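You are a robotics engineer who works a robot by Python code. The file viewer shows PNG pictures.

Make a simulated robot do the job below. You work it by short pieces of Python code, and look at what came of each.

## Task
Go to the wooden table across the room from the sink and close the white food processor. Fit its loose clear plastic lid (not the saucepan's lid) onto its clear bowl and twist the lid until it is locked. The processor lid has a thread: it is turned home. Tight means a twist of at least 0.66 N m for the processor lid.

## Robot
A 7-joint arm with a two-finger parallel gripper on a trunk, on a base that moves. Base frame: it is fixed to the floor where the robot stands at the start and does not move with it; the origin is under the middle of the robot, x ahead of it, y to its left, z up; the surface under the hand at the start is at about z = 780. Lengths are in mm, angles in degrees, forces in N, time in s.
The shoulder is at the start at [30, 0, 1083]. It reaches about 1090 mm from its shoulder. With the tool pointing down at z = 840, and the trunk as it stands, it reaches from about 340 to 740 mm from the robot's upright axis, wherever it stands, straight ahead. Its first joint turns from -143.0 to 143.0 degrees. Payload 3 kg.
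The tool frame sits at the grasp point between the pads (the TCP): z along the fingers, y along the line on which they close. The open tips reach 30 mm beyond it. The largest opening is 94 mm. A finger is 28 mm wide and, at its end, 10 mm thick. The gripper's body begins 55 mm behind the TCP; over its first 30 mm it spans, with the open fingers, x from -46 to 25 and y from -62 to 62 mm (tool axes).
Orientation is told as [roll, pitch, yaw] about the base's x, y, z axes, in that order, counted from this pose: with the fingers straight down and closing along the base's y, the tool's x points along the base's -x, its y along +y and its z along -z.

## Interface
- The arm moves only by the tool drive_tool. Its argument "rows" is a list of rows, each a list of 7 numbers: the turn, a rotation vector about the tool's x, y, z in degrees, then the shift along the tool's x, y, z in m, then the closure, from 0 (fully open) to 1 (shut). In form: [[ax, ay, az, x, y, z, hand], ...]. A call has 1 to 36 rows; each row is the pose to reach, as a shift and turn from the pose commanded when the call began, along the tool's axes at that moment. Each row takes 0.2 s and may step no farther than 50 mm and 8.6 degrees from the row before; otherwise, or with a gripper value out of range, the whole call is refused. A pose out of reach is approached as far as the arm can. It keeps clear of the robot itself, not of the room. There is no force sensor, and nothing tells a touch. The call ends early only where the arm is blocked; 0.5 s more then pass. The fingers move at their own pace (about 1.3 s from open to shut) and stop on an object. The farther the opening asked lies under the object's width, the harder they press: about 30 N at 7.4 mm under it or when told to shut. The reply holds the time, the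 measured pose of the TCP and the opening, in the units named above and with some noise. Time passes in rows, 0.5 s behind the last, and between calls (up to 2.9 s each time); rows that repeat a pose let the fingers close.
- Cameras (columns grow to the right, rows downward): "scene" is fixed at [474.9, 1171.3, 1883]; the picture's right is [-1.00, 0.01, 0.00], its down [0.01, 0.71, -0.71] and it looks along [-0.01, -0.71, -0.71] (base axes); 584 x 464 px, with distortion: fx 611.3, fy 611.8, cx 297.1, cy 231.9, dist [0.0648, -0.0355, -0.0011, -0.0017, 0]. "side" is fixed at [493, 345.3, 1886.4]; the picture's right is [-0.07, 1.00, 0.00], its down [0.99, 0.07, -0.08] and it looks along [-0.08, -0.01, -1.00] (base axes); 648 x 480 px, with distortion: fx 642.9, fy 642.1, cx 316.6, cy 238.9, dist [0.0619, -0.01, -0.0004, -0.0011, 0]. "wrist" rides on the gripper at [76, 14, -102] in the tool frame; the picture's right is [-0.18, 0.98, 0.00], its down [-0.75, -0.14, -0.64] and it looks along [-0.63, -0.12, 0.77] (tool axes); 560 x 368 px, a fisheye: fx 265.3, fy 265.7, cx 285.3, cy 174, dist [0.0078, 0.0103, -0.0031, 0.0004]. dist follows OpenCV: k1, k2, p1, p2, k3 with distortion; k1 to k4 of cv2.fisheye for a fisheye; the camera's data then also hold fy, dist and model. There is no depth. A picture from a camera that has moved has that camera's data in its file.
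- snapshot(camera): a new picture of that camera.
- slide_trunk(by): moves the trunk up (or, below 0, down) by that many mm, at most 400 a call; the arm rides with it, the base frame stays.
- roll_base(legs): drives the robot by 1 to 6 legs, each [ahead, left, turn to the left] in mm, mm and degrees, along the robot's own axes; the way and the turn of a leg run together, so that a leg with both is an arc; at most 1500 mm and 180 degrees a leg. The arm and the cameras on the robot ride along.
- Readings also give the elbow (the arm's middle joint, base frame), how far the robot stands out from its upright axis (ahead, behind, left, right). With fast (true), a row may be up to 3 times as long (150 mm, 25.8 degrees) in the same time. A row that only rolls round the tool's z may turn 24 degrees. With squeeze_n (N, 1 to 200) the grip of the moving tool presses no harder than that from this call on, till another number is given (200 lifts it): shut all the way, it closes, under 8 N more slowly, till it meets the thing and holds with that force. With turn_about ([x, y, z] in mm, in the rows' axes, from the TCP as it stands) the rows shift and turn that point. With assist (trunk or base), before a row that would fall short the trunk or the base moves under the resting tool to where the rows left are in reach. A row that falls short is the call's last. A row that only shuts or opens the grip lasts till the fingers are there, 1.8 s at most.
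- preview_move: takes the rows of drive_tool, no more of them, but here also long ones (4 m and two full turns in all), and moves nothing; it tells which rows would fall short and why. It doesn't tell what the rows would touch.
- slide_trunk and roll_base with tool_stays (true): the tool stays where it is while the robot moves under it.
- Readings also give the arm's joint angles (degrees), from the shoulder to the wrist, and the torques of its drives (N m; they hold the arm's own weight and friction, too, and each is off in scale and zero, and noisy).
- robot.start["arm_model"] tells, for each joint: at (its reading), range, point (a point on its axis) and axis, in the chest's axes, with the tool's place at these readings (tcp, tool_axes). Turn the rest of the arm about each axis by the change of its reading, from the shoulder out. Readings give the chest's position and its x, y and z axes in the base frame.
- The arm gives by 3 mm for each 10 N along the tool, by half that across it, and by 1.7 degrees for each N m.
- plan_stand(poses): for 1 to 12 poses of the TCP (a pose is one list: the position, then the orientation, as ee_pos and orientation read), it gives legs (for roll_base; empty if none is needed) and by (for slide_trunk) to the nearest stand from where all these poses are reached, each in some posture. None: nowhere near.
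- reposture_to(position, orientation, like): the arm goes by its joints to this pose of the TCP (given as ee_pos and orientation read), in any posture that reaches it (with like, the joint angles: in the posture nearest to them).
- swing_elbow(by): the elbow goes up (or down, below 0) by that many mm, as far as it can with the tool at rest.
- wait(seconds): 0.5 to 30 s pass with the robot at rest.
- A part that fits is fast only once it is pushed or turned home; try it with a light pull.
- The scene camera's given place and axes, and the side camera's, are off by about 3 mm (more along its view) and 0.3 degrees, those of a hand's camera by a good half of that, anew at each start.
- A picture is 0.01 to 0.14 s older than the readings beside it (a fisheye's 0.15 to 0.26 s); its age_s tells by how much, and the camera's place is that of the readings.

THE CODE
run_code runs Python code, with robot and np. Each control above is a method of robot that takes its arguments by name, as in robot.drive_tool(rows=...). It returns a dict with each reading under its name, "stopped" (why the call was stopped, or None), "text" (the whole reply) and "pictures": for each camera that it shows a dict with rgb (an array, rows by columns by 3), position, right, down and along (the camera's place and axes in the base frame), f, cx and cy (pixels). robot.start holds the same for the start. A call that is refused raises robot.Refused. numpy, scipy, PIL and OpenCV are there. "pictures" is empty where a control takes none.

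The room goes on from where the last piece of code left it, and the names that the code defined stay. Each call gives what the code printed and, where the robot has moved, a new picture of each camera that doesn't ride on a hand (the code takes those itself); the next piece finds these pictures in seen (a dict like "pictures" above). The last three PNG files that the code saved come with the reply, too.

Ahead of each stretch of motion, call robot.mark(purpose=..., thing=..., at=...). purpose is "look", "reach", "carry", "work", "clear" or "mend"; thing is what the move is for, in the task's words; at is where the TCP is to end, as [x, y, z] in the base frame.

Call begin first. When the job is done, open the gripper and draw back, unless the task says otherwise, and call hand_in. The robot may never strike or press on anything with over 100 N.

Request:
begin()

```text
The code runs in /workdir/runs/start0.
t: 0.0
ee_pos: [536.6, 188.5, 1181.6]
orientation: [-0.1, 0.0, 0.0]
opening: 93.8
joint angles: [-22.1, 11.1, 1.6, 19.0, -2.9, 23.5, 21.3]
joint torques: [-0.05, -17.99, -1.3, -1.78, 0.0, 0.08, 0.11]
elbow: [350.8, 117.7, 1531.6]
trunk travel left (down, up): [-175.0, 215.0]
robot x, y, heading: [0.8, -0.7, -0.0]
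stands out: [602.0, 265.0, 250.0, 235.0]
chest position: [2.2, 1.7, 1166.9]
chest axes: [[1.0, 0.0, -0.0023], [0.0, 1.0, -0.0017], [0.0023, 0.0017, 1.0]]
at 0 s; pictures: scene, side
```

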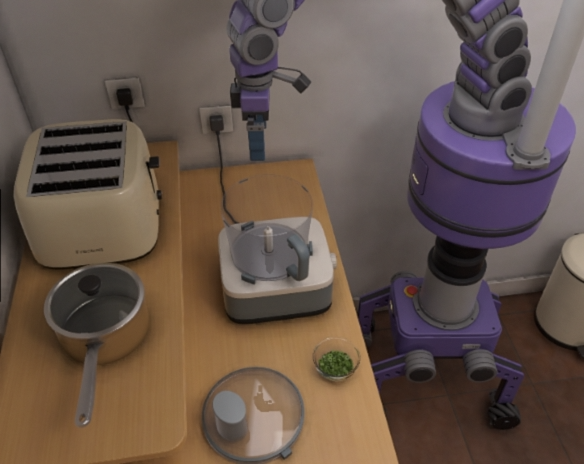

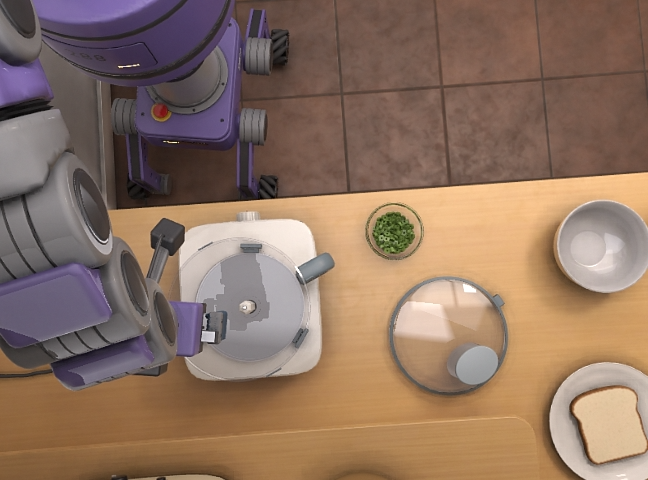

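```python
import cv2, json
from PIL import Image
print(robot.start.keys())
print(robot.start['text'])
print(robot.start['arm_model'])
P=robot.start['pictures']
for k,v in P.items():
    print(k,{a:b for a,b in v.items() if a!='rgb'})
def crop(rgb,box,s,name):
    im=Image.fromarray(rgb).crop(box)
    im=im.resize((im.width*s,im.height*s),Image.BICUBIC)
    im.save(name)
crop(P['scene']['rgb'],(180,150,380,464),4,'a.png')
crop(P['side']['rgb'],(160,190,540,420),3,'b.png')
w=robot.snapshot(camera='wrist')
print(w.keys()); 
W=w['pictures']['wrist']
print({a:b for a,b in W.items() if a!='rgb'})
crop(W['rgb'],(0,0,560,368),2,'c.png')
```

```text
dict_keys(['stopped', 'text', 't', 'ee_pos', 'orientation', 'opening', 'joint angles', 'joint torques', 'elbow', 'trunk travel left (down, up)', 'robot x, y, heading', 'stands out', 'chest position', 'chest axes', 'pictures', 'arm_model'])
t: 0.0
ee_pos: [536.6, 188.5, 1181.6]
orientation: [-0.1, 0.0, 0.0]
opening: 93.8
joint angles: [-22.1, 11.1, 1.6, 19.0, -2.9, 23.5, 21.3]
joint torques: [-0.05, -17.99, -1.3, -1.78, 0.0, 0.08, 0.11]
elbow: [350.8, 117.7, 1531.6]
trunk travel left (down, up): [-175.0, 215.0]
robot x, y, heading: [0.8, -0.7, -0.0]
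stands out: [602.0, 265.0, 250.0, 235.0]
chest position: [2.2, 1.7, 1166.9]
chest axes: [[1.0, 0.0, -0.0023], [0.0, 1.0, -0.0017], [0.0023, 0.0017, 1.0]]
{'at': [-22.14, 11.11, 1.65, 19.04, -2.89, 23.48, 21.29], 'range': [[-141.0, 141.0], [-24.0, 37.0], [-36.0, 36.0], [-17.0, 37.0], [-164.0, 164.0], [-39.0, 39.0], [-172.0, 172.0]], 'point': [[27.5, -1.9, -84.1], [63.1, 12.4, 131.1], [132.9, 38.7, 245.2], [345.0, 111.1, 365.3], [405.0, 134.4, 342.7], [530.6, 183.6, 213.7], [530.8, 183.7, 153.7]], 'axis': [[0.0023, 0.0017, -1.0], [-1.1308, 2.7787, 0.0022], [1.5502, 0.6317, -1.0945], [-1.3887, 3.7461, 0.1951], [0.8789, 0.3431, -0.3313], [-1.0897, 2.7951, 0.0034], [0.0031, 0.0024, -1.0]], 'slides': [False, False, False, False, False, False, False], 'tcp': [531.2, 184.0, 18.7], 'tool_axes': [[-1.0, -0.0002, -0.0031], [-0.0002, 1.0, 0.0024], [0.0031, 0.0024, -1.0]]}
scene {'position': array([ 474.9, 1171.3, 1883. ]), 'right': array([-0.9999,  0.0112,  0.    ]), 'down': array([ 0.0079,  0.706 , -0.7082]), 'along': array([-0.0079, -0.7081, -0.706 ]), 'f': 611.3, 'cx': 297.1, 'cy': 231.9, 'fy': 611.8, 'dist': array([ 0.0648, -0.0355, -0.0011, -0.0017,  0.    ]), 'model': 'radial', 'age_s': 0.048}
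wrist {'position': array([ 459.5,  201.2, 1285.7]), 'right': array([ 0.1834,  0.983 , -0.0011]), 'down': array([ 0.755 , -0.1401,  0.6405]), 'along': array([ 0.6295, -0.1182, -0.7679]), 'f': 265.3, 'cx': 285.3, 'cy': 174.0, 'fy': 265.7, 'dist': array([ 0.0078,  0.0103, -0.0031,  0.0004]), 'model': 'fisheye', 'age_s': 0.248}
side {'position': array([ 493. ,  345.3, 1886.4]), 'right': array([-0.0737,  0.9973,  0.    ]), 'down': array([ 0.9937,  0.0734, -0.0841]), 'along': array([-0.0839, -0.0062, -0.9965]), 'f': 642.9, 'cx': 316.6, 'cy': 238.9, 'fy': 642.1, 'dist': array([ 0.0619, -0.01  , -0.0004, -0.0011,  0.    ]), 'model': 'radial', 'age_s': 0.029}
dict_keys(['stopped', 'text', 'taken', 'pictures'])
{'position': array([ 459.5,  201.2, 1285.7]), 'right': array([ 0.1834,  0.983 , -0.0011]), 'down': array([ 0.755 , -0.1401,  0.6405]), 'along': array([ 0.6295, -0.1182, -0.7679]), 'f': 265.3, 'cx': 285.3, 'cy': 174.0, 'fy': 265.7, 'dist': array([ 0.0078,  0.0103, -0.0031,  0.0004]), 'model': 'fisheye', 'age_s': 0.248}
at 0 s; pictures: a.png, b.png, c.png
```

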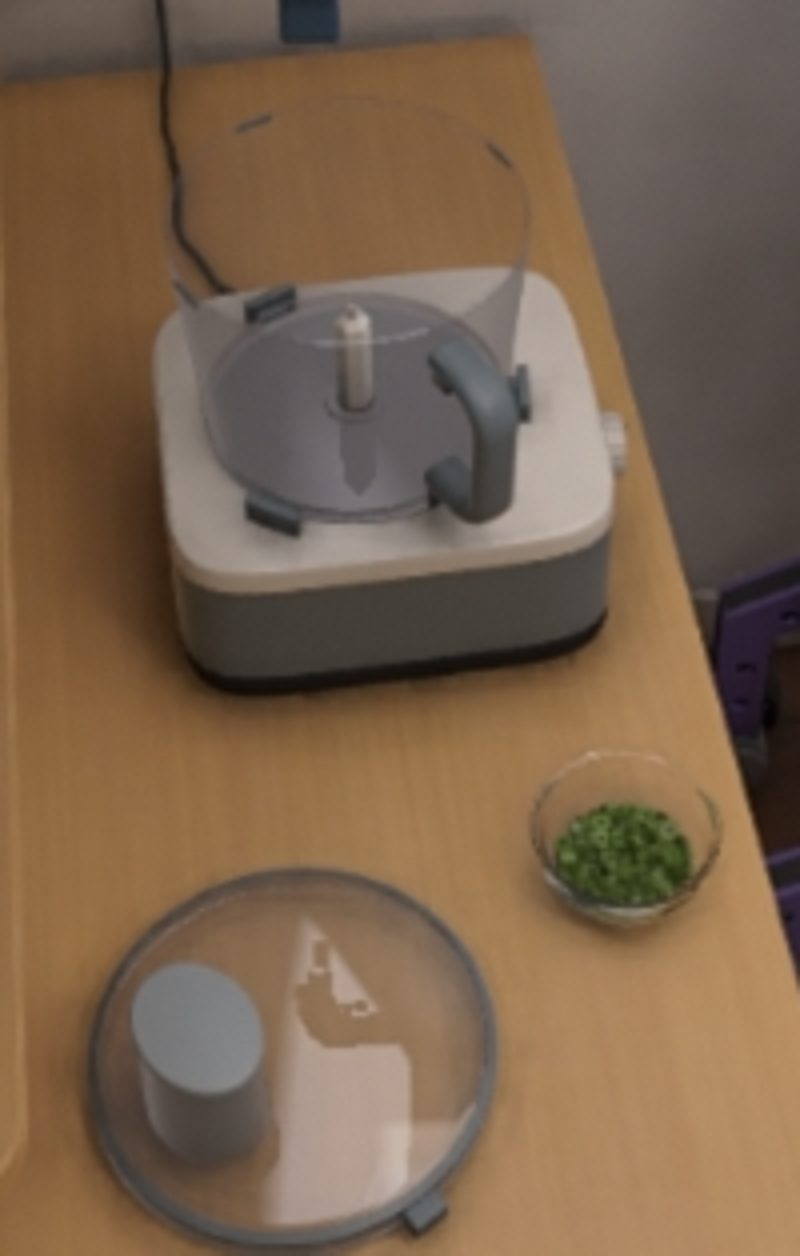

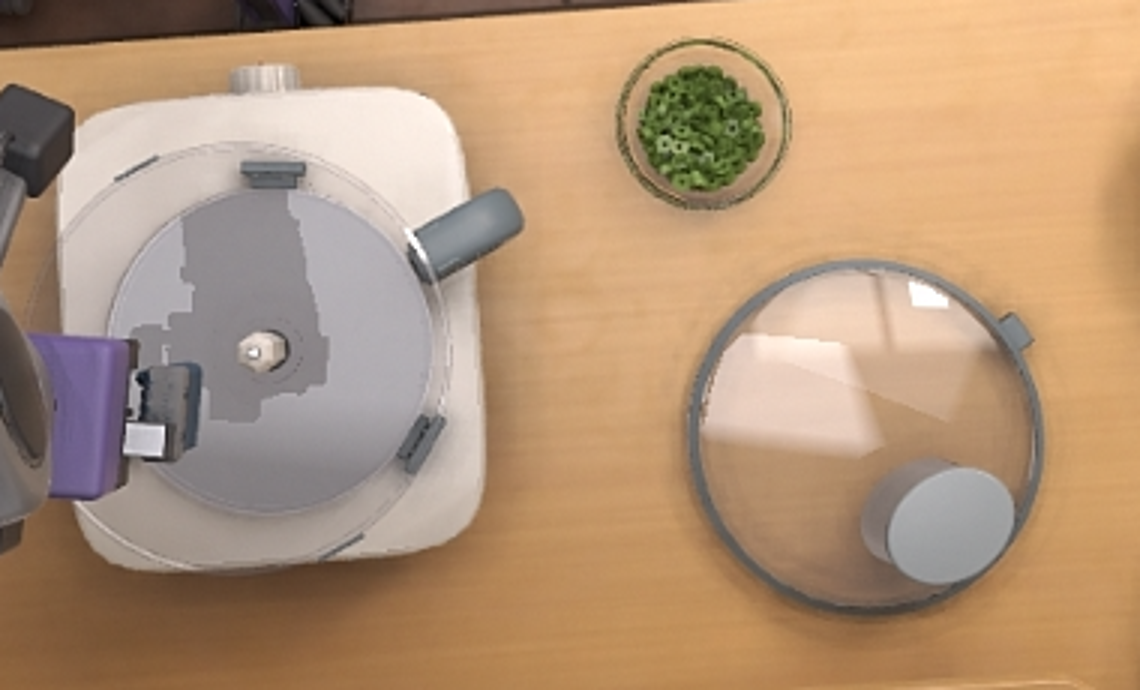

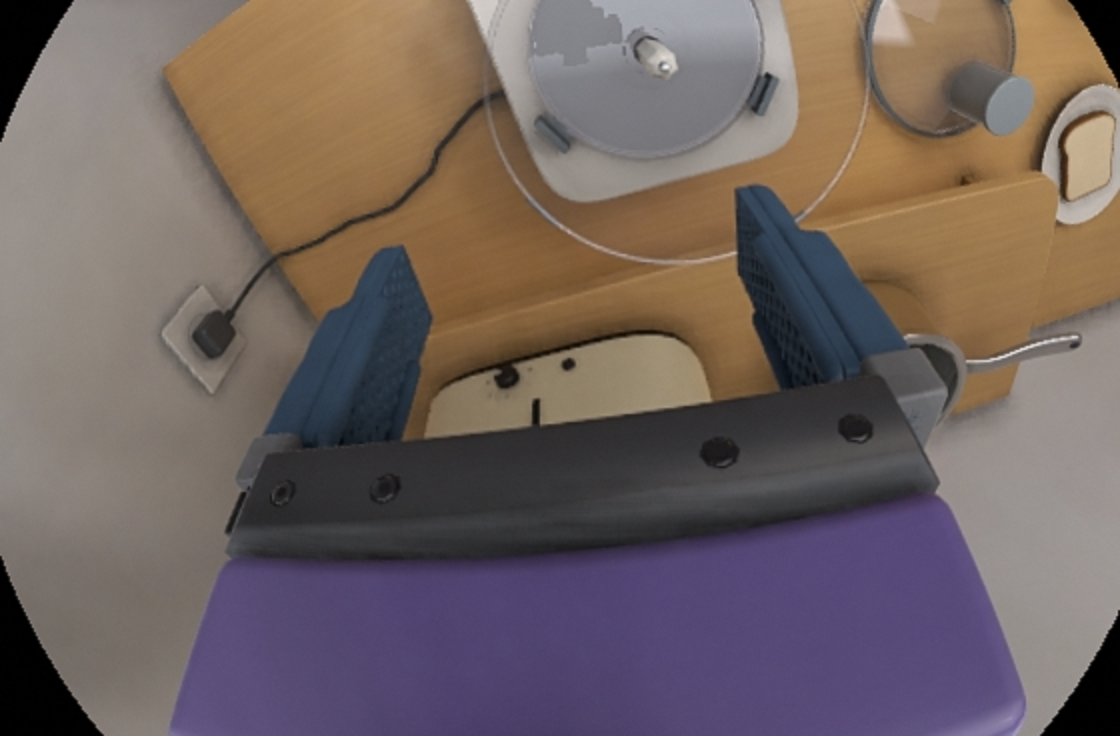

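```python
from scipy.spatial.transform import Rotation as Rot
from scipy.optimize import least_squares
def avg(cam,n=8):
    ims=[];c=None
    for i in range(n):
        c=robot.snapshot(camera=cam)['pictures'][cam]; ims.append(c['rgb'].astype(float))
    c=dict(c); c['rgb']=np.clip(np.mean(ims,0),0,255).round().astype(np.uint8); return c
def camR(c):
    R=np.array([c['right'],c['down'],c['along']],float)
    u,s,vt=np.linalg.svd(R); return u@vt
def proj(c,X):
    X=np.atleast_2d(np.array(X,float)); p=(X-c['position'])@camR(c).T
    K=np.array([[c['f'],0,c['cx']],[0,c['fy'],c['cy']],[0,0,1]])
    if c['model']=='fisheye':
        r=np.hypot(p[:,0],p[:,1]); th=np.arctan2(r,p[:,2]); k=c['dist']
        td=th*(1+k[0]*th**2+k[1]*th**4+k[2]*th**6+k[3]*th**8)
        return np.c_[c['f']*td*p[:,0]/r+c['cx'],c['fy']*td*p[:,1]/r+c['cy']]
    return cv2.projectPoints(p,np.zeros(3),np.zeros(3),K,np.array(c['dist'],float))[0][:,0]
def ray(c,uv):
    uv=np.atleast_2d(np.array(uv,float))
    K=np.array([[c['f'],0,c['cx']],[0,c['fy'],c['cy']],[0,0,1]])
    if c['model']=='fisheye':
        x=(uv[:,0]-c['cx'])/c['f'];y=(uv[:,1]-c['cy'])/c['fy'];td=np.hypot(x,y);th=td.copy();k=c['dist']
        for i in range(20): th=td/(1+k[0]*th**2+k[1]*th**4+k[2]*th**6+k[3]*th**8)
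        d=np.c_[np.sin(th)*x/td,np.sin(th)*y/td,np.cos(th)]
    else:
        n=cv2.undistortPoints(uv[:,None],K,np.array(c['dist'],float))[:,0]
        d=np.c_[n,np.ones(len(n))]
    d=d@camR(c); return d/np.linalg.norm(d,axis=1)[:,None]
def onz(c,uv,z):
    d=ray(c,uv); t=(z-c['position'][2])/d[:,2]; return c['position']+d*t[:,None]
def tri(*obs):
    A=np.zeros((3,3));b=np.zeros(3)
    for c,uv in obs:
        d=ray(c,uv)[0];M=np.eye(3)-np.outer(d,d);A+=M;b+=M@c['position']
    X=np.linalg.solve(A,b)
    return X.round(1),[ (proj(c,X)[0]-uv).round(1) for c,uv in obs]
def view(c,box,s,name,curves=(),grid=0,gamma=1.0):
    x0,y0,x1,y1=box
    im=cv2.resize(c['rgb'][y0:y1,x0:x1],None,fx=s,fy=s,interpolation=cv2.INTER_CUBIC)
    if gamma!=1: im=(255*(im/255.)**gamma).astype(np.uint8)
    im=np.ascontiguousarray(im)
    if grid:
        for x in range((x0//grid+1)*grid,x1,grid):
            X=int((x-x0+.5)*s); cv2.line(im,(X,0),(X,8),(255,255,0),1); cv2.putText(im,str(x),(X-12,20),0,0.4,(255,255,0),1)
        for y in range((y0//grid+1)*grid,y1,grid):
            Y=int((y-y0+.5)*s); cv2.line(im,(0,Y),(8,Y),(255,255,0),1); cv2.putText(im,str(y),(10,Y+4),0,0.4,(255,255,0),1)
    for X,col in curves:
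        for u,v in proj(c,X):
            cv2.circle(im,(int(round((u-x0+.5)*s-.5)),int(round((v-y0+.5)*s-.5))),1,col,-1)
    Image.fromarray(im).save(name)
S0=avg('scene');D0=avg('side');W0=avg('wrist')
np.set_printoptions(suppress=True,precision=2,linewidth=160)
view(S0,(205,165,345,325),7,'a.png',grid=10,gamma=0.8)
view(S0,(190,355,320,464),8,'b.png',grid=10,gamma=0.8)
view(D0,(380,265,520,405),7,'c.png',grid=10)
```

```text
at 0 s; pictures: a.png, b.png, c.png
```

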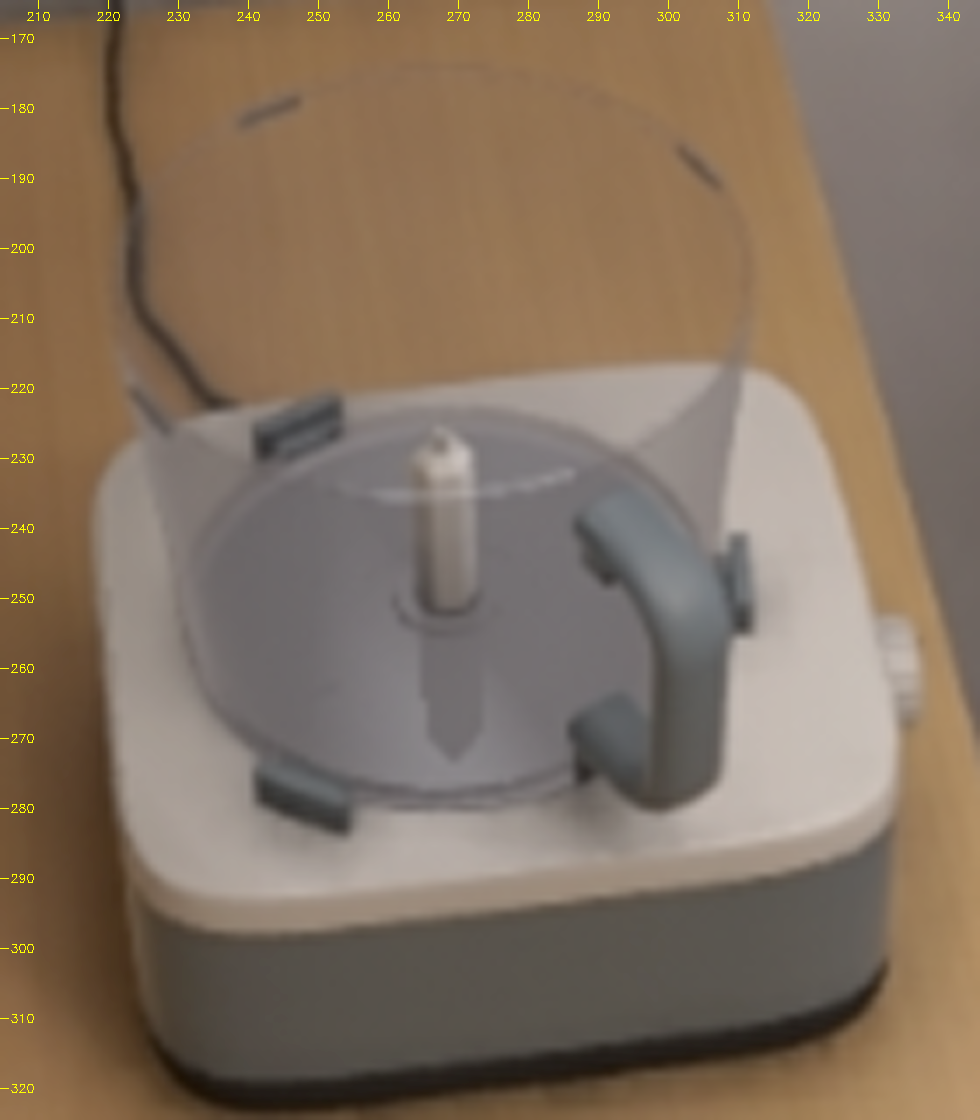

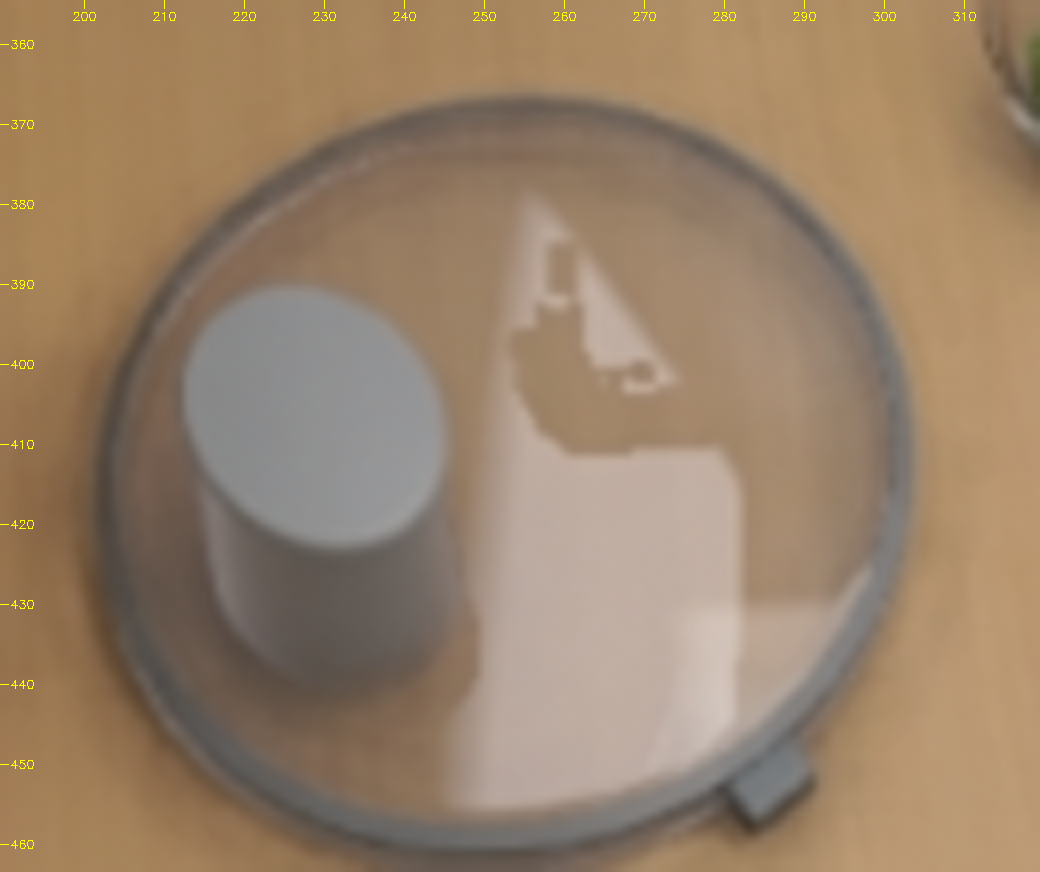

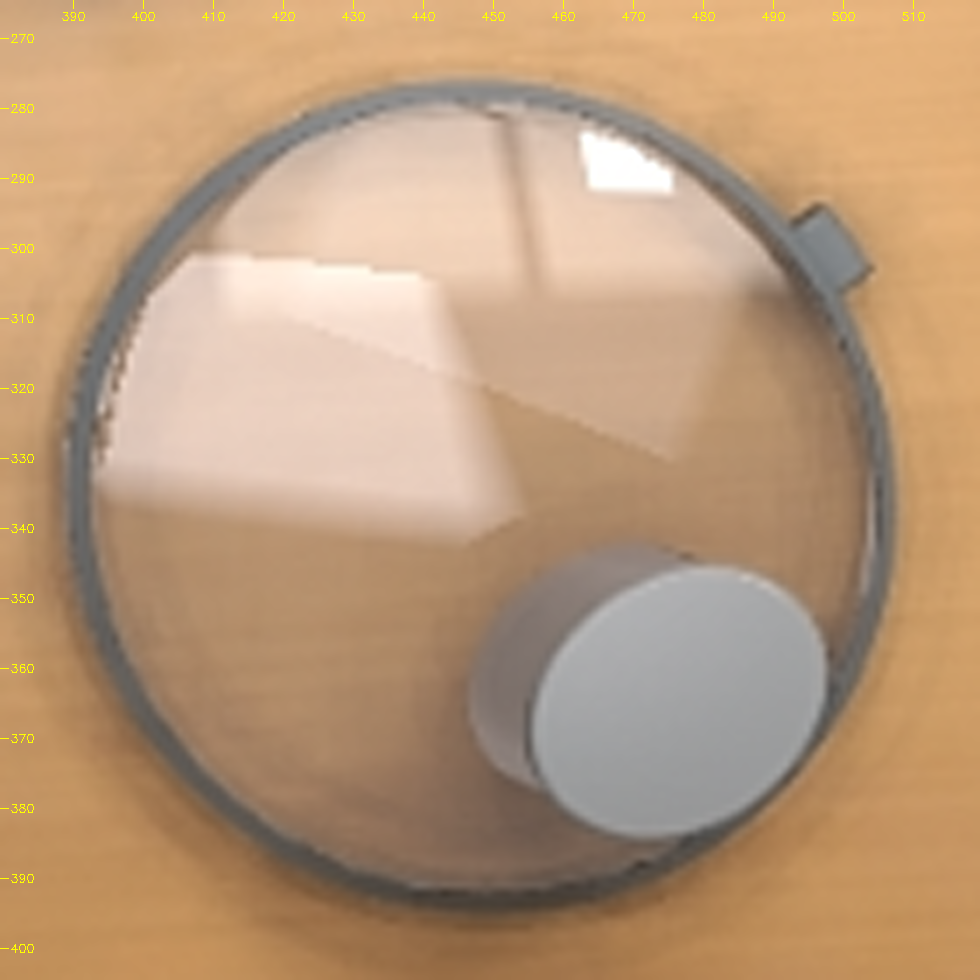

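```python
view(D0,(160,205,345,395),6,'a.png',grid=10)
view(W0,(230,0,450,145),5,'b.png',grid=10)
view(W0,(420,0,540,90),9,'c.png',grid=10)
```

```text
at 0 s; pictures: a.png, b.png, c.png
```

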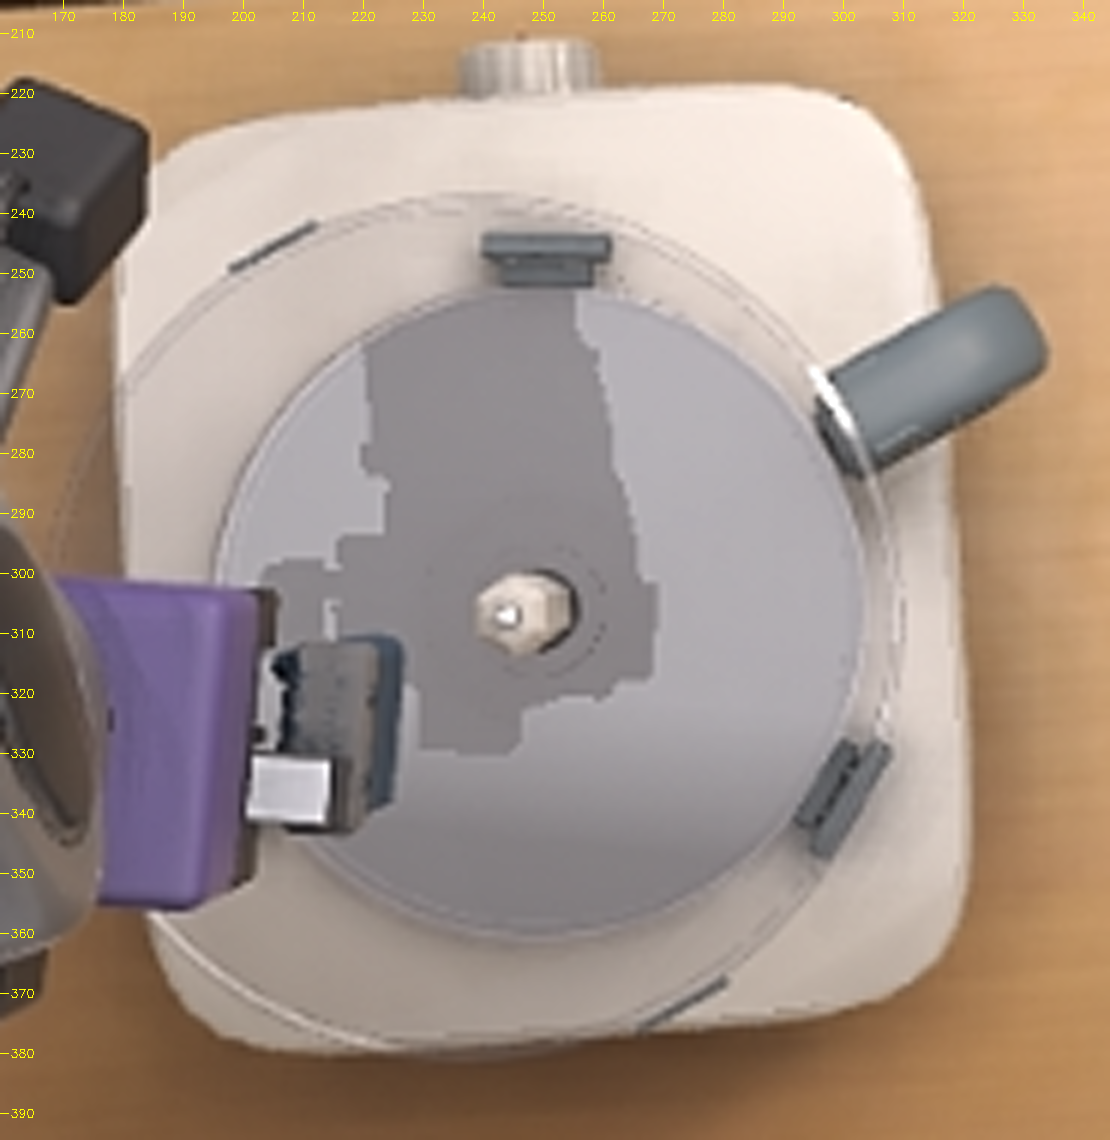

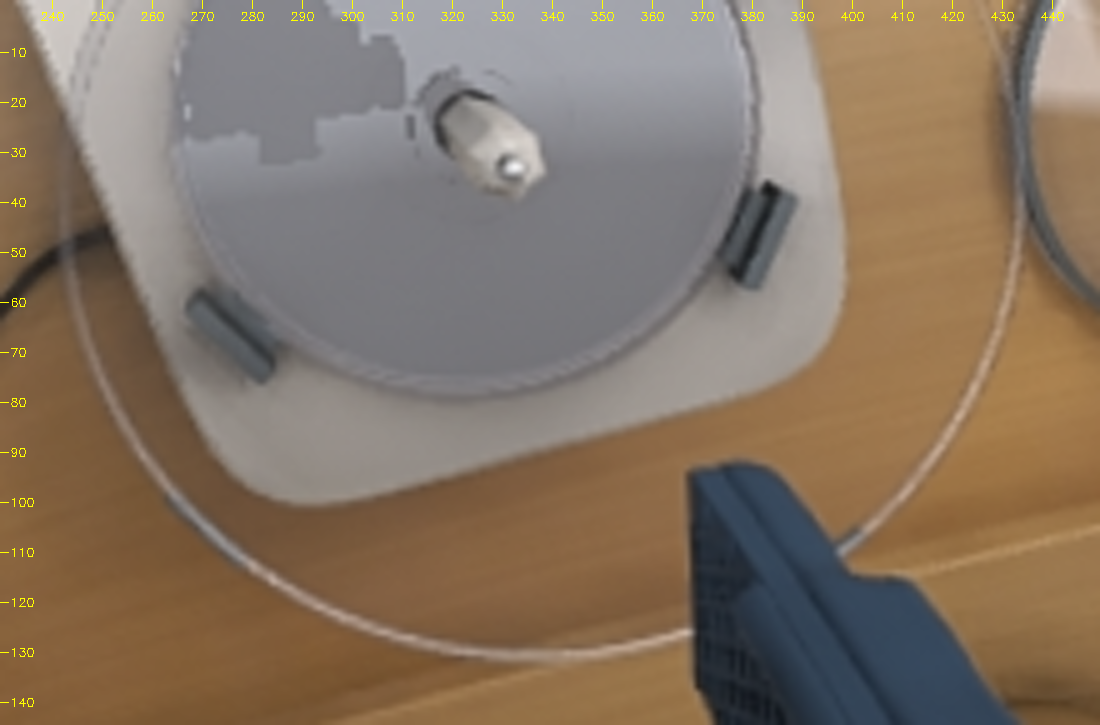

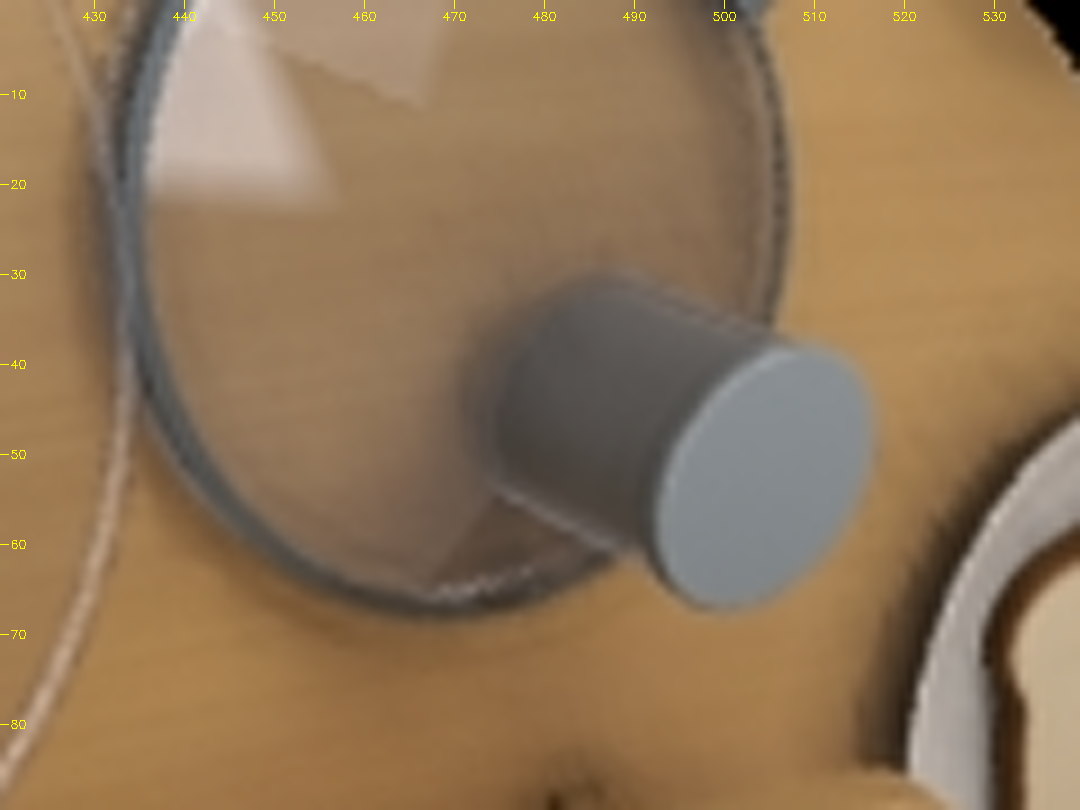

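```python
def px(box0,s,pts): return np.array(pts,float)/s+np.array(box0)-.5
print('spindle',tri((S0,(267.4,226.9)),(D0,(244,306.8)),(W0,(331.7,32.9))))
print('spindle SD',tri((S0,(267.4,226.9)),(D0,(244,306.8))))
print('spindle SW',tri((S0,(267.4,226.9)),(W0,(331.7,32.9))))
print('tube',tri((S0,(228.9,406.6)),(D0,(476.6,364.8)),(W0,(504.5,52.5))))
print('tube SD',tri((S0,(228.9,406.6)),(D0,(476.6,364.8))))
print('lugA',tri((S0,(304.4,188.4)),(D0,(205,245.7))))
print('lugB',tri((S0,(226.1,222.9)),(D0,(273.3,372))))
print('lugC',tri((S0,(243,180.6)),(W0,px((230,0),5,(205,530)))))
print('tab',tri((S0,px((190,355),8,(768,778))),(D0,px((380,265),7,(830,250)))))
rimS=px((205,165),7,[(440,65),(540,77),(620,106),(745,235),(750,290),(720,375),(640,445),(560,476),(420,497),(350,490),(200,442),(120,345),(115,285),(165,170),(350,78)])
rimD=px((160,205),6,[(470,193),(380,204),(130,383),(60,510),(160,925),(270,1010),(380,1047),(480,1054),(590,1040),(800,900),(885,715),(903,620),(890,520),(820,380),(720,280),(610,220)])
rimW=px((230,0),5,[(85,60),(65,200),(85,350),(140,460),(250,565),(400,637),(540,657),(680,635),(880,520),(960,410),(1010,280),(1018,200),(1000,50)])
def fitcirc(obs,x0):
    def res(p):
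        r=[]
        for c,uv in obs:
            q=onz(c,uv,p[2]); dist=np.linalg.norm(q-c['position'],axis=1)
            r+=list((np.hypot(q[:,0]-p[0],q[:,1]-p[1])-p[3])*c['f']/dist)
        return r
    o=least_squares(res,x0); return o.x,np.round(o.fun,1)
print(fitcirc([(S0,rimS),(D0,rimD),(W0,rimW)],[520,250,1000,90]))
print(fitcirc([(S0,rimS),(D0,rimD)],[520,250,1000,90]))
for c,uv in [(S0,rimS),(D0,rimD),(W0,rimW)]:
    for z in (990,1000,1010):
        q=onz(c,uv,z); o=least_squares(lambda p:np.hypot(q[:,0]-p[0],q[:,1]-p[1])-p[2],[520,250,90]); print(z,o.x,np.std(o.fun))
```

```text
spindle (array([522.1, 244. , 973. ]), [array([2.6, 0.4]), array([-0.5,  1.7]), array([0.5, 2.5])])
spindle SD (array([523.6, 244.9, 975.1]), [array([ 1.9, -0. ]), array([-0.2,  2.8])])
spindle SW (array([523.4, 243.5, 972.4]), [array([2. , 0.4]), array([0.1, 3.6])])
tube (array([587.5, 602. , 866.1]), [array([2.8, 0.4]), array([-0.3,  1.4]), array([-0. ,  1.6])])
tube SD (array([588.9, 602. , 867.8]), [array([2., 0.]), array([0. , 2.4])])
lugA (array([ 445. ,  193.9, 1038.1]), [array([ 1.7, -0.1]), array([-0.1,  2.7])])
lugB (array([ 602.5,  296.9, 1037.6]), [array([1.8, 0.1]), array([-0.2,  2.8])])
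lugC (array([ 576.8,  162.9, 1031.8]), [array([1.4, 0.8]), array([-0.3,  3.1])])
tab (array([486.1, 651.8, 791.6]), [array([ 2.3, -0.1]), array([-0. ,  2.5])])
(array([ 521.07,  243.95, 1040.42,   92.69]), array([ 1.5,  0.1, -1.3, -2.8, -3.1, -2.4, -1.7, -1.8, -0.5, -0.1,  2.8,  3.5,  3. ,  3.3,  1.5,  1.7,  1.5, -0.9, -0.1, -0.9, -0.6, -0.8, -0.9, -0.1,  0.4,
       -0. ,  1.4,  1.4,  0.4,  0.3,  0.9,  0.6, -0.1,  0.6,  0.6, -0.8, -1.3, -1.2, -1.4, -0.6, -1.1, -0.3, -0.3,  1.1]))
(array([ 521.79,  245.17, 1042.76,   92.68]), array([ 0.7, -0.5, -1.7, -2.7, -2.7, -1.8, -1. , -1.1,  0.1,  0.4,  2.9,  3.1,  2.5,  2.5,  0.6,  2.1,  2.1, -0.2,  0.6, -1.1, -1.1, -1.5, -1.8, -1.1, -0.7,
       -1. ,  0.6,  0.7,  0.1,  0.3,  1.1]))
990 [530.65 187.13  98.9 ] 0.8491007144359619
1000 [530.03 198.15  97.79] 0.8395923077793229
1010 [529.4  209.17  96.69] 0.8300839011227243
990 [521.64 238.75  98.4 ] 0.7584448405469952
1000 [521.32 239.94  97.3 ] 0.7499838316163108
1010 [521.01 241.13  96.2 ] 0.7415228226856225
990 [531.97 252.58 111.85] 0.5515348293700337
1000 [529.52 250.84 108.07] 0.5328829920562047
1010 [527.07 249.11 104.29] 0.5142311547423579
at 0 s; pictures: none, as the robot has not moved
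```

```python
lidS=px((190,355),8,[(525,94),(400,112),(250,188),(130,345),(97,470),(115,620),(200,750),(330,825),(480,851),(620,830),(850,670),(905,540),(914,450),(880,300),(780,175),(660,115)])
lidD=px((380,265),7,[(470,79),(330,105),(200,187),(100,325),(66,470),(90,640),(180,790),(320,885),(480,913),(620,890),(860,680),(897,500),(870,350),(740,180),(610,103)])
lidW=px((420,0),9,[(140,20),(116,150),(125,330),(170,460),(260,560),(430,620),(560,590),(785,270),(790,170),(770,50)])
print(fitcirc([(S0,lidS),(D0,lidD),(W0,lidW)],[545,570,790,95]))
topS=px((190,355),8,[(290,286),(220,310),(184,385),(205,470),(270,530),(340,549),(410,520),(446,440),(425,360),(360,302)])
topD=px((380,265),7,[(712,566),(640,582),(570,635),(533,720),(560,800),(645,838),(730,815),(800,755),(828,675),(800,600)])
topW=px((420,0),9,[(805,345),(750,362),(685,425),(656,510),(675,580),(730,608),(800,585),(855,510),(874,430),(855,370)])
def fitell(q):
    def res(p):
        d=q[:,:2]-p[:2];c,s=np.cos(np.radians(p[4])),np.sin(np.radians(p[4]))
        u=d@[c,s];v=d@[-s,c]; return (np.hypot(u/p[2],v/p[3])-1)*p[2]
    o=least_squares(res,[*q[:,:2].mean(0),27,33,35]);return o.x,np.std(o.fun)
for c,a,b in [(S0,topS,lidS),(D0,topD,lidD),(W0,topW,lidW)]:
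    q=onz(c,b,792); o=least_squares(lambda p:np.hypot(q[:,0]-p[0],q[:,1]-p[1])-p[2],[520,550,90])
    print(fitell(onz(c,a,866)),o.x)
print('table edge',onz(D0,[(110,210),(648,172)],780))
print('riser corner',tri((S0,(181,446)),(D0,(528,421))))
print('riser W',tri((S0,(181,446)),(W0,(524,88))))
print('pan',onz(S0,[(96,303),(85,420)],920))
print('handle',tri((S0,(303,250)),(D0,(327,261))))
poses=[[588,602,845,0,0,125],[588,602,1120,0,0,125]]
for a in range(75,-240,-45):
    poses.append([522+52*np.cos(np.radians(a)),245+52*np.sin(np.radians(a)),1090,0,0,(a+90+180)%360-180])
poses.append([536,295,1160,0,0,165])
print(robot.plan_stand(poses=[[float(x) for x in p] for p in poses])['text'])
```

```text
(array([549.28, 570.11, 792.96,  99.59]), array([ 0.5,  1.2,  2. ,  1.9,  2. ,  2.2,  1.9,  0.6, -0.4, -1. , -1.6, -2.4, -2.6, -2.1, -1. , -0.5,  1.5,  1.1,  0.3, -0.1, -0.6, -0.7, -0.6, -1.1, -2.1,
       -2.1, -0.3,  0.3,  1.3,  1. ,  1.5,  2. ,  0.7,  0.1,  0.1, -0.9, -1.8, -2.1, -0. ,  0.5,  1.1]))
(array([592.93, 600.08,  27.27,  35.5 ,  36.54]), np.float64(0.1864278943173377)) [554.08 568.94  99.78]
(array([585.1 , 602.41,  26.91,  35.17,  38.17]), np.float64(0.11924634169030855)) [546.77 570.77  99.48]
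(array([584.65, 602.76,  27.89,  34.52,  35.21]), np.float64(0.3609535155628671)) [544.3  569.89 100.77]
table edge [[376.25 -19.83 780.  ]
 [242.96 897.59 780.  ]]
riser corner (array([664.9, 680.6, 878.9]), [array([1.7, 0.1]), array([0.1, 1.9])])
riser W (array([664.7, 677.6, 870.3]), [array([2.6, 0.7]), array([-0.3,  2.1])])
pan [[864.99 400.78 920.  ]
 [826.96 651.32 920.  ]]
handle (array([ 451.6,  356.2, 1020.8]), [array([ 1.4, -0.1]), array([-0.1,  2. ])])
legs: [[75.0, 150.0, 0.0]]
by: 0.0
at 0 s; pictures: scene, side
```

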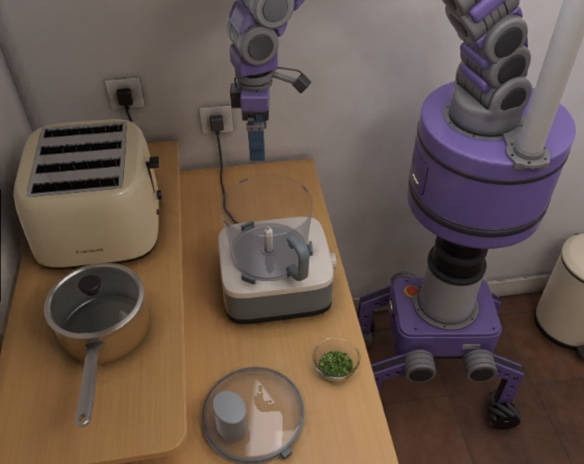

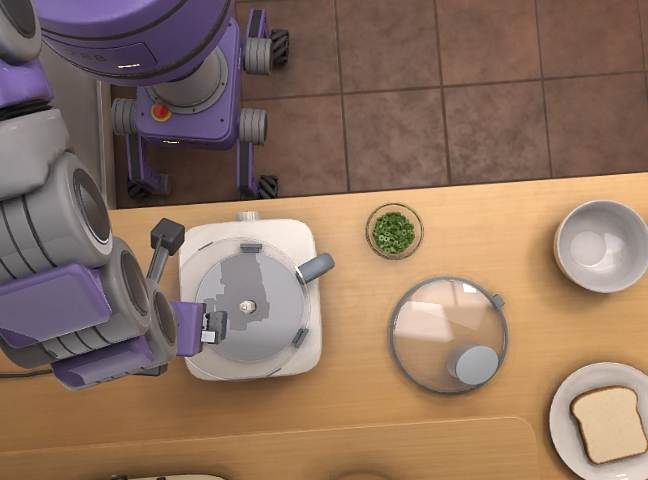

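```python
AM=robot.start['arm_model']
q0=np.array(AM['at']);RNG=np.array(AM['range']);PT=np.array(AM['point']);AX=np.array(AM['axis'])
def fk(q,chest):
    R=np.eye(3);t=np.zeros(3)
    for i in range(7):
        Ri=Rot.from_rotvec(np.radians(AX[i]*(q[i]-q0[i]))).as_matrix()
        t=t+R@(PT[i]-Ri@PT[i]);R=R@Ri
    return chest+t+R@np.array(AM['tcp']), R@np.array(AM['tool_axes']).T
R0=np.diag([-1.,1,-1])
def Rtool(o): return Rot.from_euler('xyz',o,degrees=True).as_matrix()@R0
def ik(p,yaw,q,chest):
    Rt=Rtool([0,0,yaw]);qs=np.array(q,float)
    def res(x):
        pp,R=fk(x,chest); return np.r_[pp-p,300*Rot.from_matrix(R@Rt.T).as_rotvec(),0.02*(x-qs),0.1*x[2]]
    o=least_squares(res,np.clip(qs,RNG[:,0]+.1,RNG[:,1]-.1),bounds=(RNG[:,0],RNG[:,1]));return o.x,np.linalg.norm(o.fun[:6])
for by in (300,380):
    chest=np.array([2.2,by+1.7,1166.9]);q=q0.copy()
    path=[([560,550,1050],60),([586,602,930],126),([586,602,845],126),([586,602,1000],126),([586,560,1140],135),([535,295,1140],165)]
    path+=[([522+50*np.cos(np.radians(a)),245+50*np.sin(np.radians(a)),1090],a+90) for a in range(75,-260,-40)]
    for p,y in path:
        q,e=ik(np.array(p),y,q,chest);print(np.round(p),y,q.round(1),round(e,1))
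    print()
```

```text
[ 560  550 1050] 60 [-25.6  18.    0.1  15.1  -0.1  22.  -34.5] 0.0
[586 602 930] 126 [-26.9  26.4  -1.3   5.5   0.5  26.3 -96.6] 0.0
[586 602 845] 126 [-29.1  31.7   0.3   0.2   0.   27.6 -97.5] 15.7
[ 586  602 1000] 126 [ -40.1   31.2    7.8   -7.6    1.1   39.  -101.1] 0.1
[ 586  560 1140] 135 [ -62.3   22.5   24.3   -3.2  -18.9   39.  -127.8] 0.1
[ 535  295 1140] 165 [  -4.1   11.5    4.8   21.7   -9.3   19.6 -161.4] 0.0
[ 535.  293. 1090.] 165 [  -0.4   13.6    1.    21.8   -1.9   17.4 -164.6] 0.0
[ 563.  274. 1090.] 125 [   2.9   14.4   -0.4   19.7    0.6   19.3 -127.7] 0.0
[ 572.  241. 1090.] 85 [  6.4  14.8  -0.5  18.9   0.6  20.1 -91.1] 0.0
[ 557.  210. 1090.] 45 [ 10.   14.5  -0.6  19.6   0.9  19.4 -54.6] 0.0
[ 526.  195. 1090.] 5 [ 12.5  13.6  -1.   21.7   1.7  17.5 -17.3] 0.0
[ 493.  204. 1090.] -35 [12.8 12.7 -1.6 24.   3.4 15.3 21.9] 0.0
[ 474.  232. 1090.] -75 [10.3 12.2 -2.3 25.6  5.5 13.8 63.3] 0.0
[ 477.  266. 1090.] -115 [  6.3  12.2  -2.7  25.6   6.3  13.7 107.1] 0.0
[ 501.  290. 1090.] -155 [  2.9  12.7  -2.3  24.1   5.   15.2 151.5] 0.0

[ 560  550 1050] 60 [-18.9  16.8   0.9  17.7  -1.4  19.6 -41.7] 0.0
[586 602 930] 126 [ -20.9   23.8   -0.9   11.1    0.6   21.4 -103.7] 0.0
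[586 602 845] 126 [ -21.8   28.9   -0.1    6.1   -0.    23.  -104. ] 0.0
[ 586  602 1000] 126 [ -22.    20.6   -0.    13.1   -0.    22.  -104. ] 0.0
[ 586  560 1140] 135 [ -18.4   14.7    0.2   15.4   -0.3   24.9 -116.8] 0.0
[ 535  295 1140] 165 [   6.5   11.7    3.    21.2   -5.7   20.  -172. ] 0.0
[ 535.  293. 1090.] 165 [   6.4   13.7    3.2   21.3   -6.2   17.9 -172. ] 0.0
[ 563.  274. 1090.] 125 [  10.9   14.8    0.1   19.    -0.3   20.  -135.9] 0.0
[ 572.  241. 1090.] 85 [ 14.4  15.3  -0.2  17.7   0.3  21.1 -99.1] 0.0
[ 557.  210. 1090.] 45 [ 18.   15.1  -0.3  18.1   0.4  20.7 -62.6] 0.0
[ 526.  195. 1090.] 5 [ 20.7  14.3  -0.7  20.1   1.   19.  -25.4] 0.0
[ 493.  204. 1090.] -35 [21.6 13.3 -1.2 22.5  2.3 16.7 13.5] 0.0
[ 474.  232. 1090.] -75 [19.7 12.6 -1.9 24.4  4.1 15.  54.7] 0.0
[ 477.  266. 1090.] -115 [15.9 12.4 -2.3 24.8  5.1 14.6 98.2] 0.0
[ 501.  290. 1090.] -155 [ 12.3  12.9  -2.1  23.6   4.3  15.7 142.4] 0.0
at 0 s; pictures: none, as the robot has not moved
```

```python
robot.mark(purpose='reach',thing='processor lid',at=[586,602,845])
r=robot.roll_base(legs=[[0,360,0]])
print(r['text'])
W1=avg('wrist',6)
view(W1,(0,0,560,368),2,'a.png')
```

```text
t: 2.2
ee_pos: [536.6, 559.5, 1182.3]
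orientation: [-0.2, 0.0, 0.1]
opening: 93.8
joint angles: [-21.7, 11.0, 2.0, 19.2, -3.3, 23.4, 20.6]
joint torques: [1.08, -18.31, -0.92, -1.79, -0.15, 0.18, 0.05]
elbow: [348.6, 477.1, 1533.4]
trunk travel left (down, up): [-175.0, 215.0]
robot x, y, heading: [-0.2, 373.0, 0.0]
stands out: [602.0, 270.0, 253.0, 251.0]
chest position: [1.6, 380.6, 1167.7]
chest axes: [[1.0, -0.0003, -0.0023], [0.0003, 1.0, -0.0092], [0.0023, 0.0092, 1.0]]
at 2 s; pictures: scene, side, a.png
```

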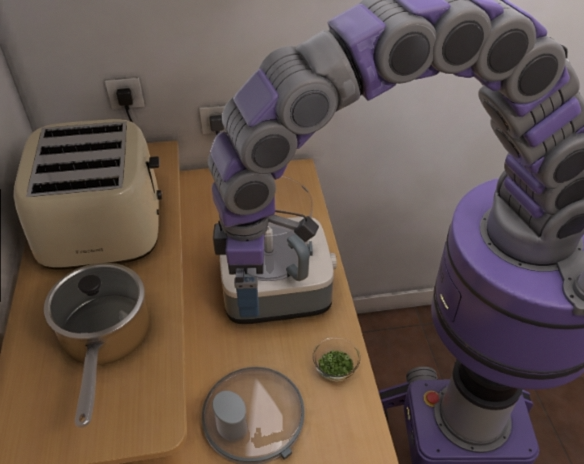

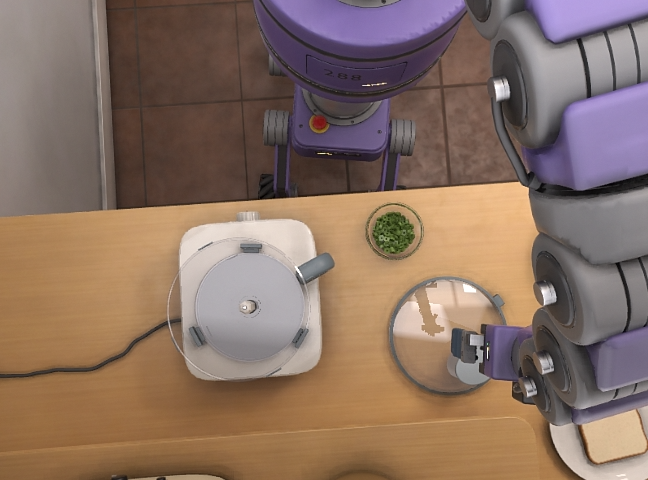

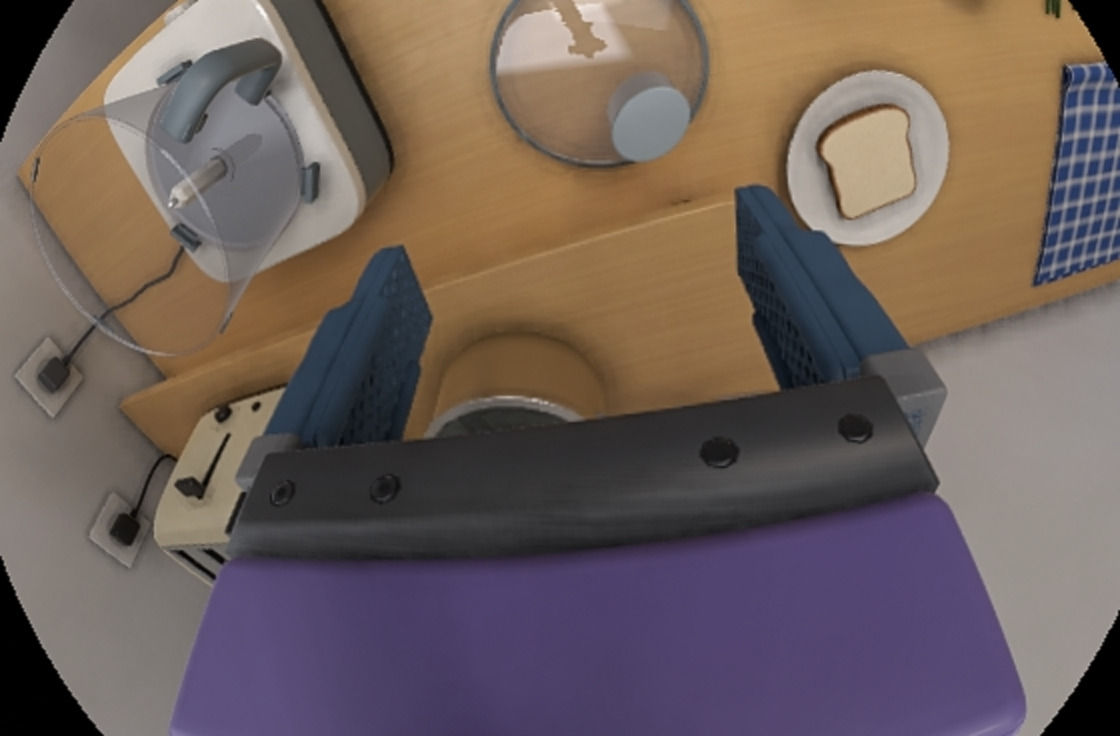

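```python
D1=avg('side');S1=avg('scene')
LOG=[]
def pose_of(r): return np.array(r['ee_pos'],float),Rtool(r['orientation'])
cmdP,cmdR=pose_of(r)
def mkrows(ps,hands,base=None):
    P0,Rr=base if base is not None else (cmdP,cmdR)
    if np.isscalar(hands): hands=[hands]*len(ps)
    return [[*map(float,Rot.from_matrix(Rr.T@R).as_rotvec(degrees=True)),*map(float,Rr.T@(np.array(p)-P0)/1000),float(h)] for (p,R),h in zip(ps,hands)]
def go(ps,hands,**kw):
    global cmdP,cmdR,r
    r=robot.drive_tool(rows=mkrows(ps,hands),**kw)
    cmdP,cmdR=np.array(ps[-1][0],float),ps[-1][1]
    LOG.append((cmdP,cmdR,{k:v for k,v in r.items() if k!='pictures'}))
    p,R=pose_of(r)
    print('stopped',r['stopped'],'| ee',p,r['orientation'],'open',r['opening'],'| err',p-cmdP,Rot.from_matrix(R@cmdR.T).as_rotvec(degrees=True))
    print('   q',r['joint angles'],'tau',r['joint torques'])
    return r
def ease(n,a=0.25):
    t=np.linspace(0,1,2001);v=np.minimum(1,np.minimum(t,1-t)/a);s=np.cumsum(v);s/=s[-1]
    return np.interp(np.arange(1,n+1)/n,t,s)
tgt=np.array([585.5,602,920]);ps=[]
for s in ease(19,0.18):
    sx=1-(1-s)**1.6
    p=cmdP+(tgt-cmdP)*[sx,sx,s]; ps.append((p,Rtool([-0.2*(1-s),0,0.1+s*126.4])))
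pv=robot.preview_move(rows=mkrows(ps+[(np.array([585.5,602,840]),ps[-1][1])],0));print(pv['text'])
```

```text
every row is in reach
at 2 s; pictures: scene, side
```

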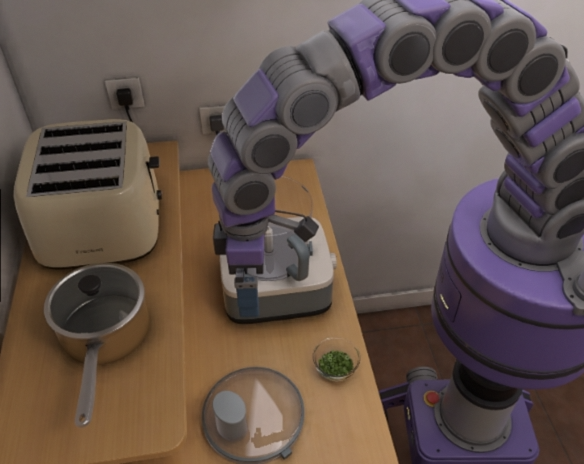

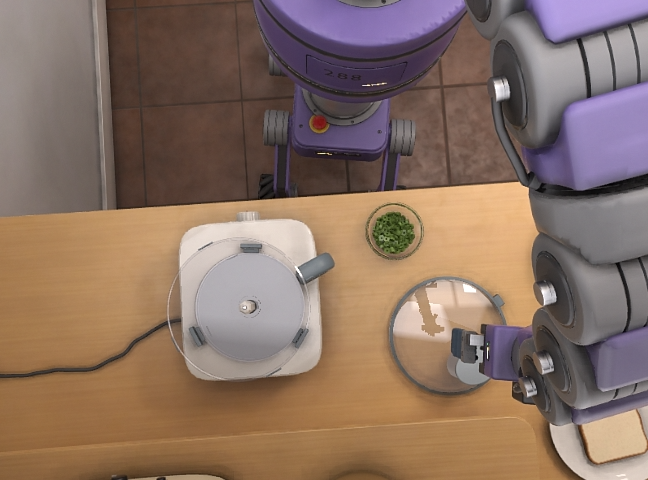

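```python
robot.mark(purpose='reach',thing='processor lid',at=[586,602,845])
go(ps,0)
W2=avg('wrist',6); r2=r
view(W2,(0,0,560,368),2,'a.png')
print({a:b for a,b in W2.items() if a!='rgb'})
```

```text
stopped None | ee [584.5 597.9 920.6] [0.1, -0.1, 126.2] open 93.8 | err [-1.  -4.1  0.6] [ 0.02  0.14 -0.3 ]
   q [-34.7, 21.6, 10.9, 16.9, -12.4, 15.5, -103.0] tau [-0.16, -19.75, -3.15, -0.39, 0.07, 0.09, -0.08]
{'position': array([ 618.8,  528.3, 1024.9]), 'right': array([-0.9 , -0.44, -0.  ]), 'down': array([-0.33,  0.69,  0.64]), 'along': array([-0.28,  0.58, -0.76]), 'f': 265.3, 'cx': 285.3, 'cy': 174.0, 'fy': 265.7, 'dist': array([ 0.01,  0.01, -0.  ,  0.  ]), 'model': 'fisheye', 'age_s': 0.24}
at 7 s; pictures: scene, side, a.png
```

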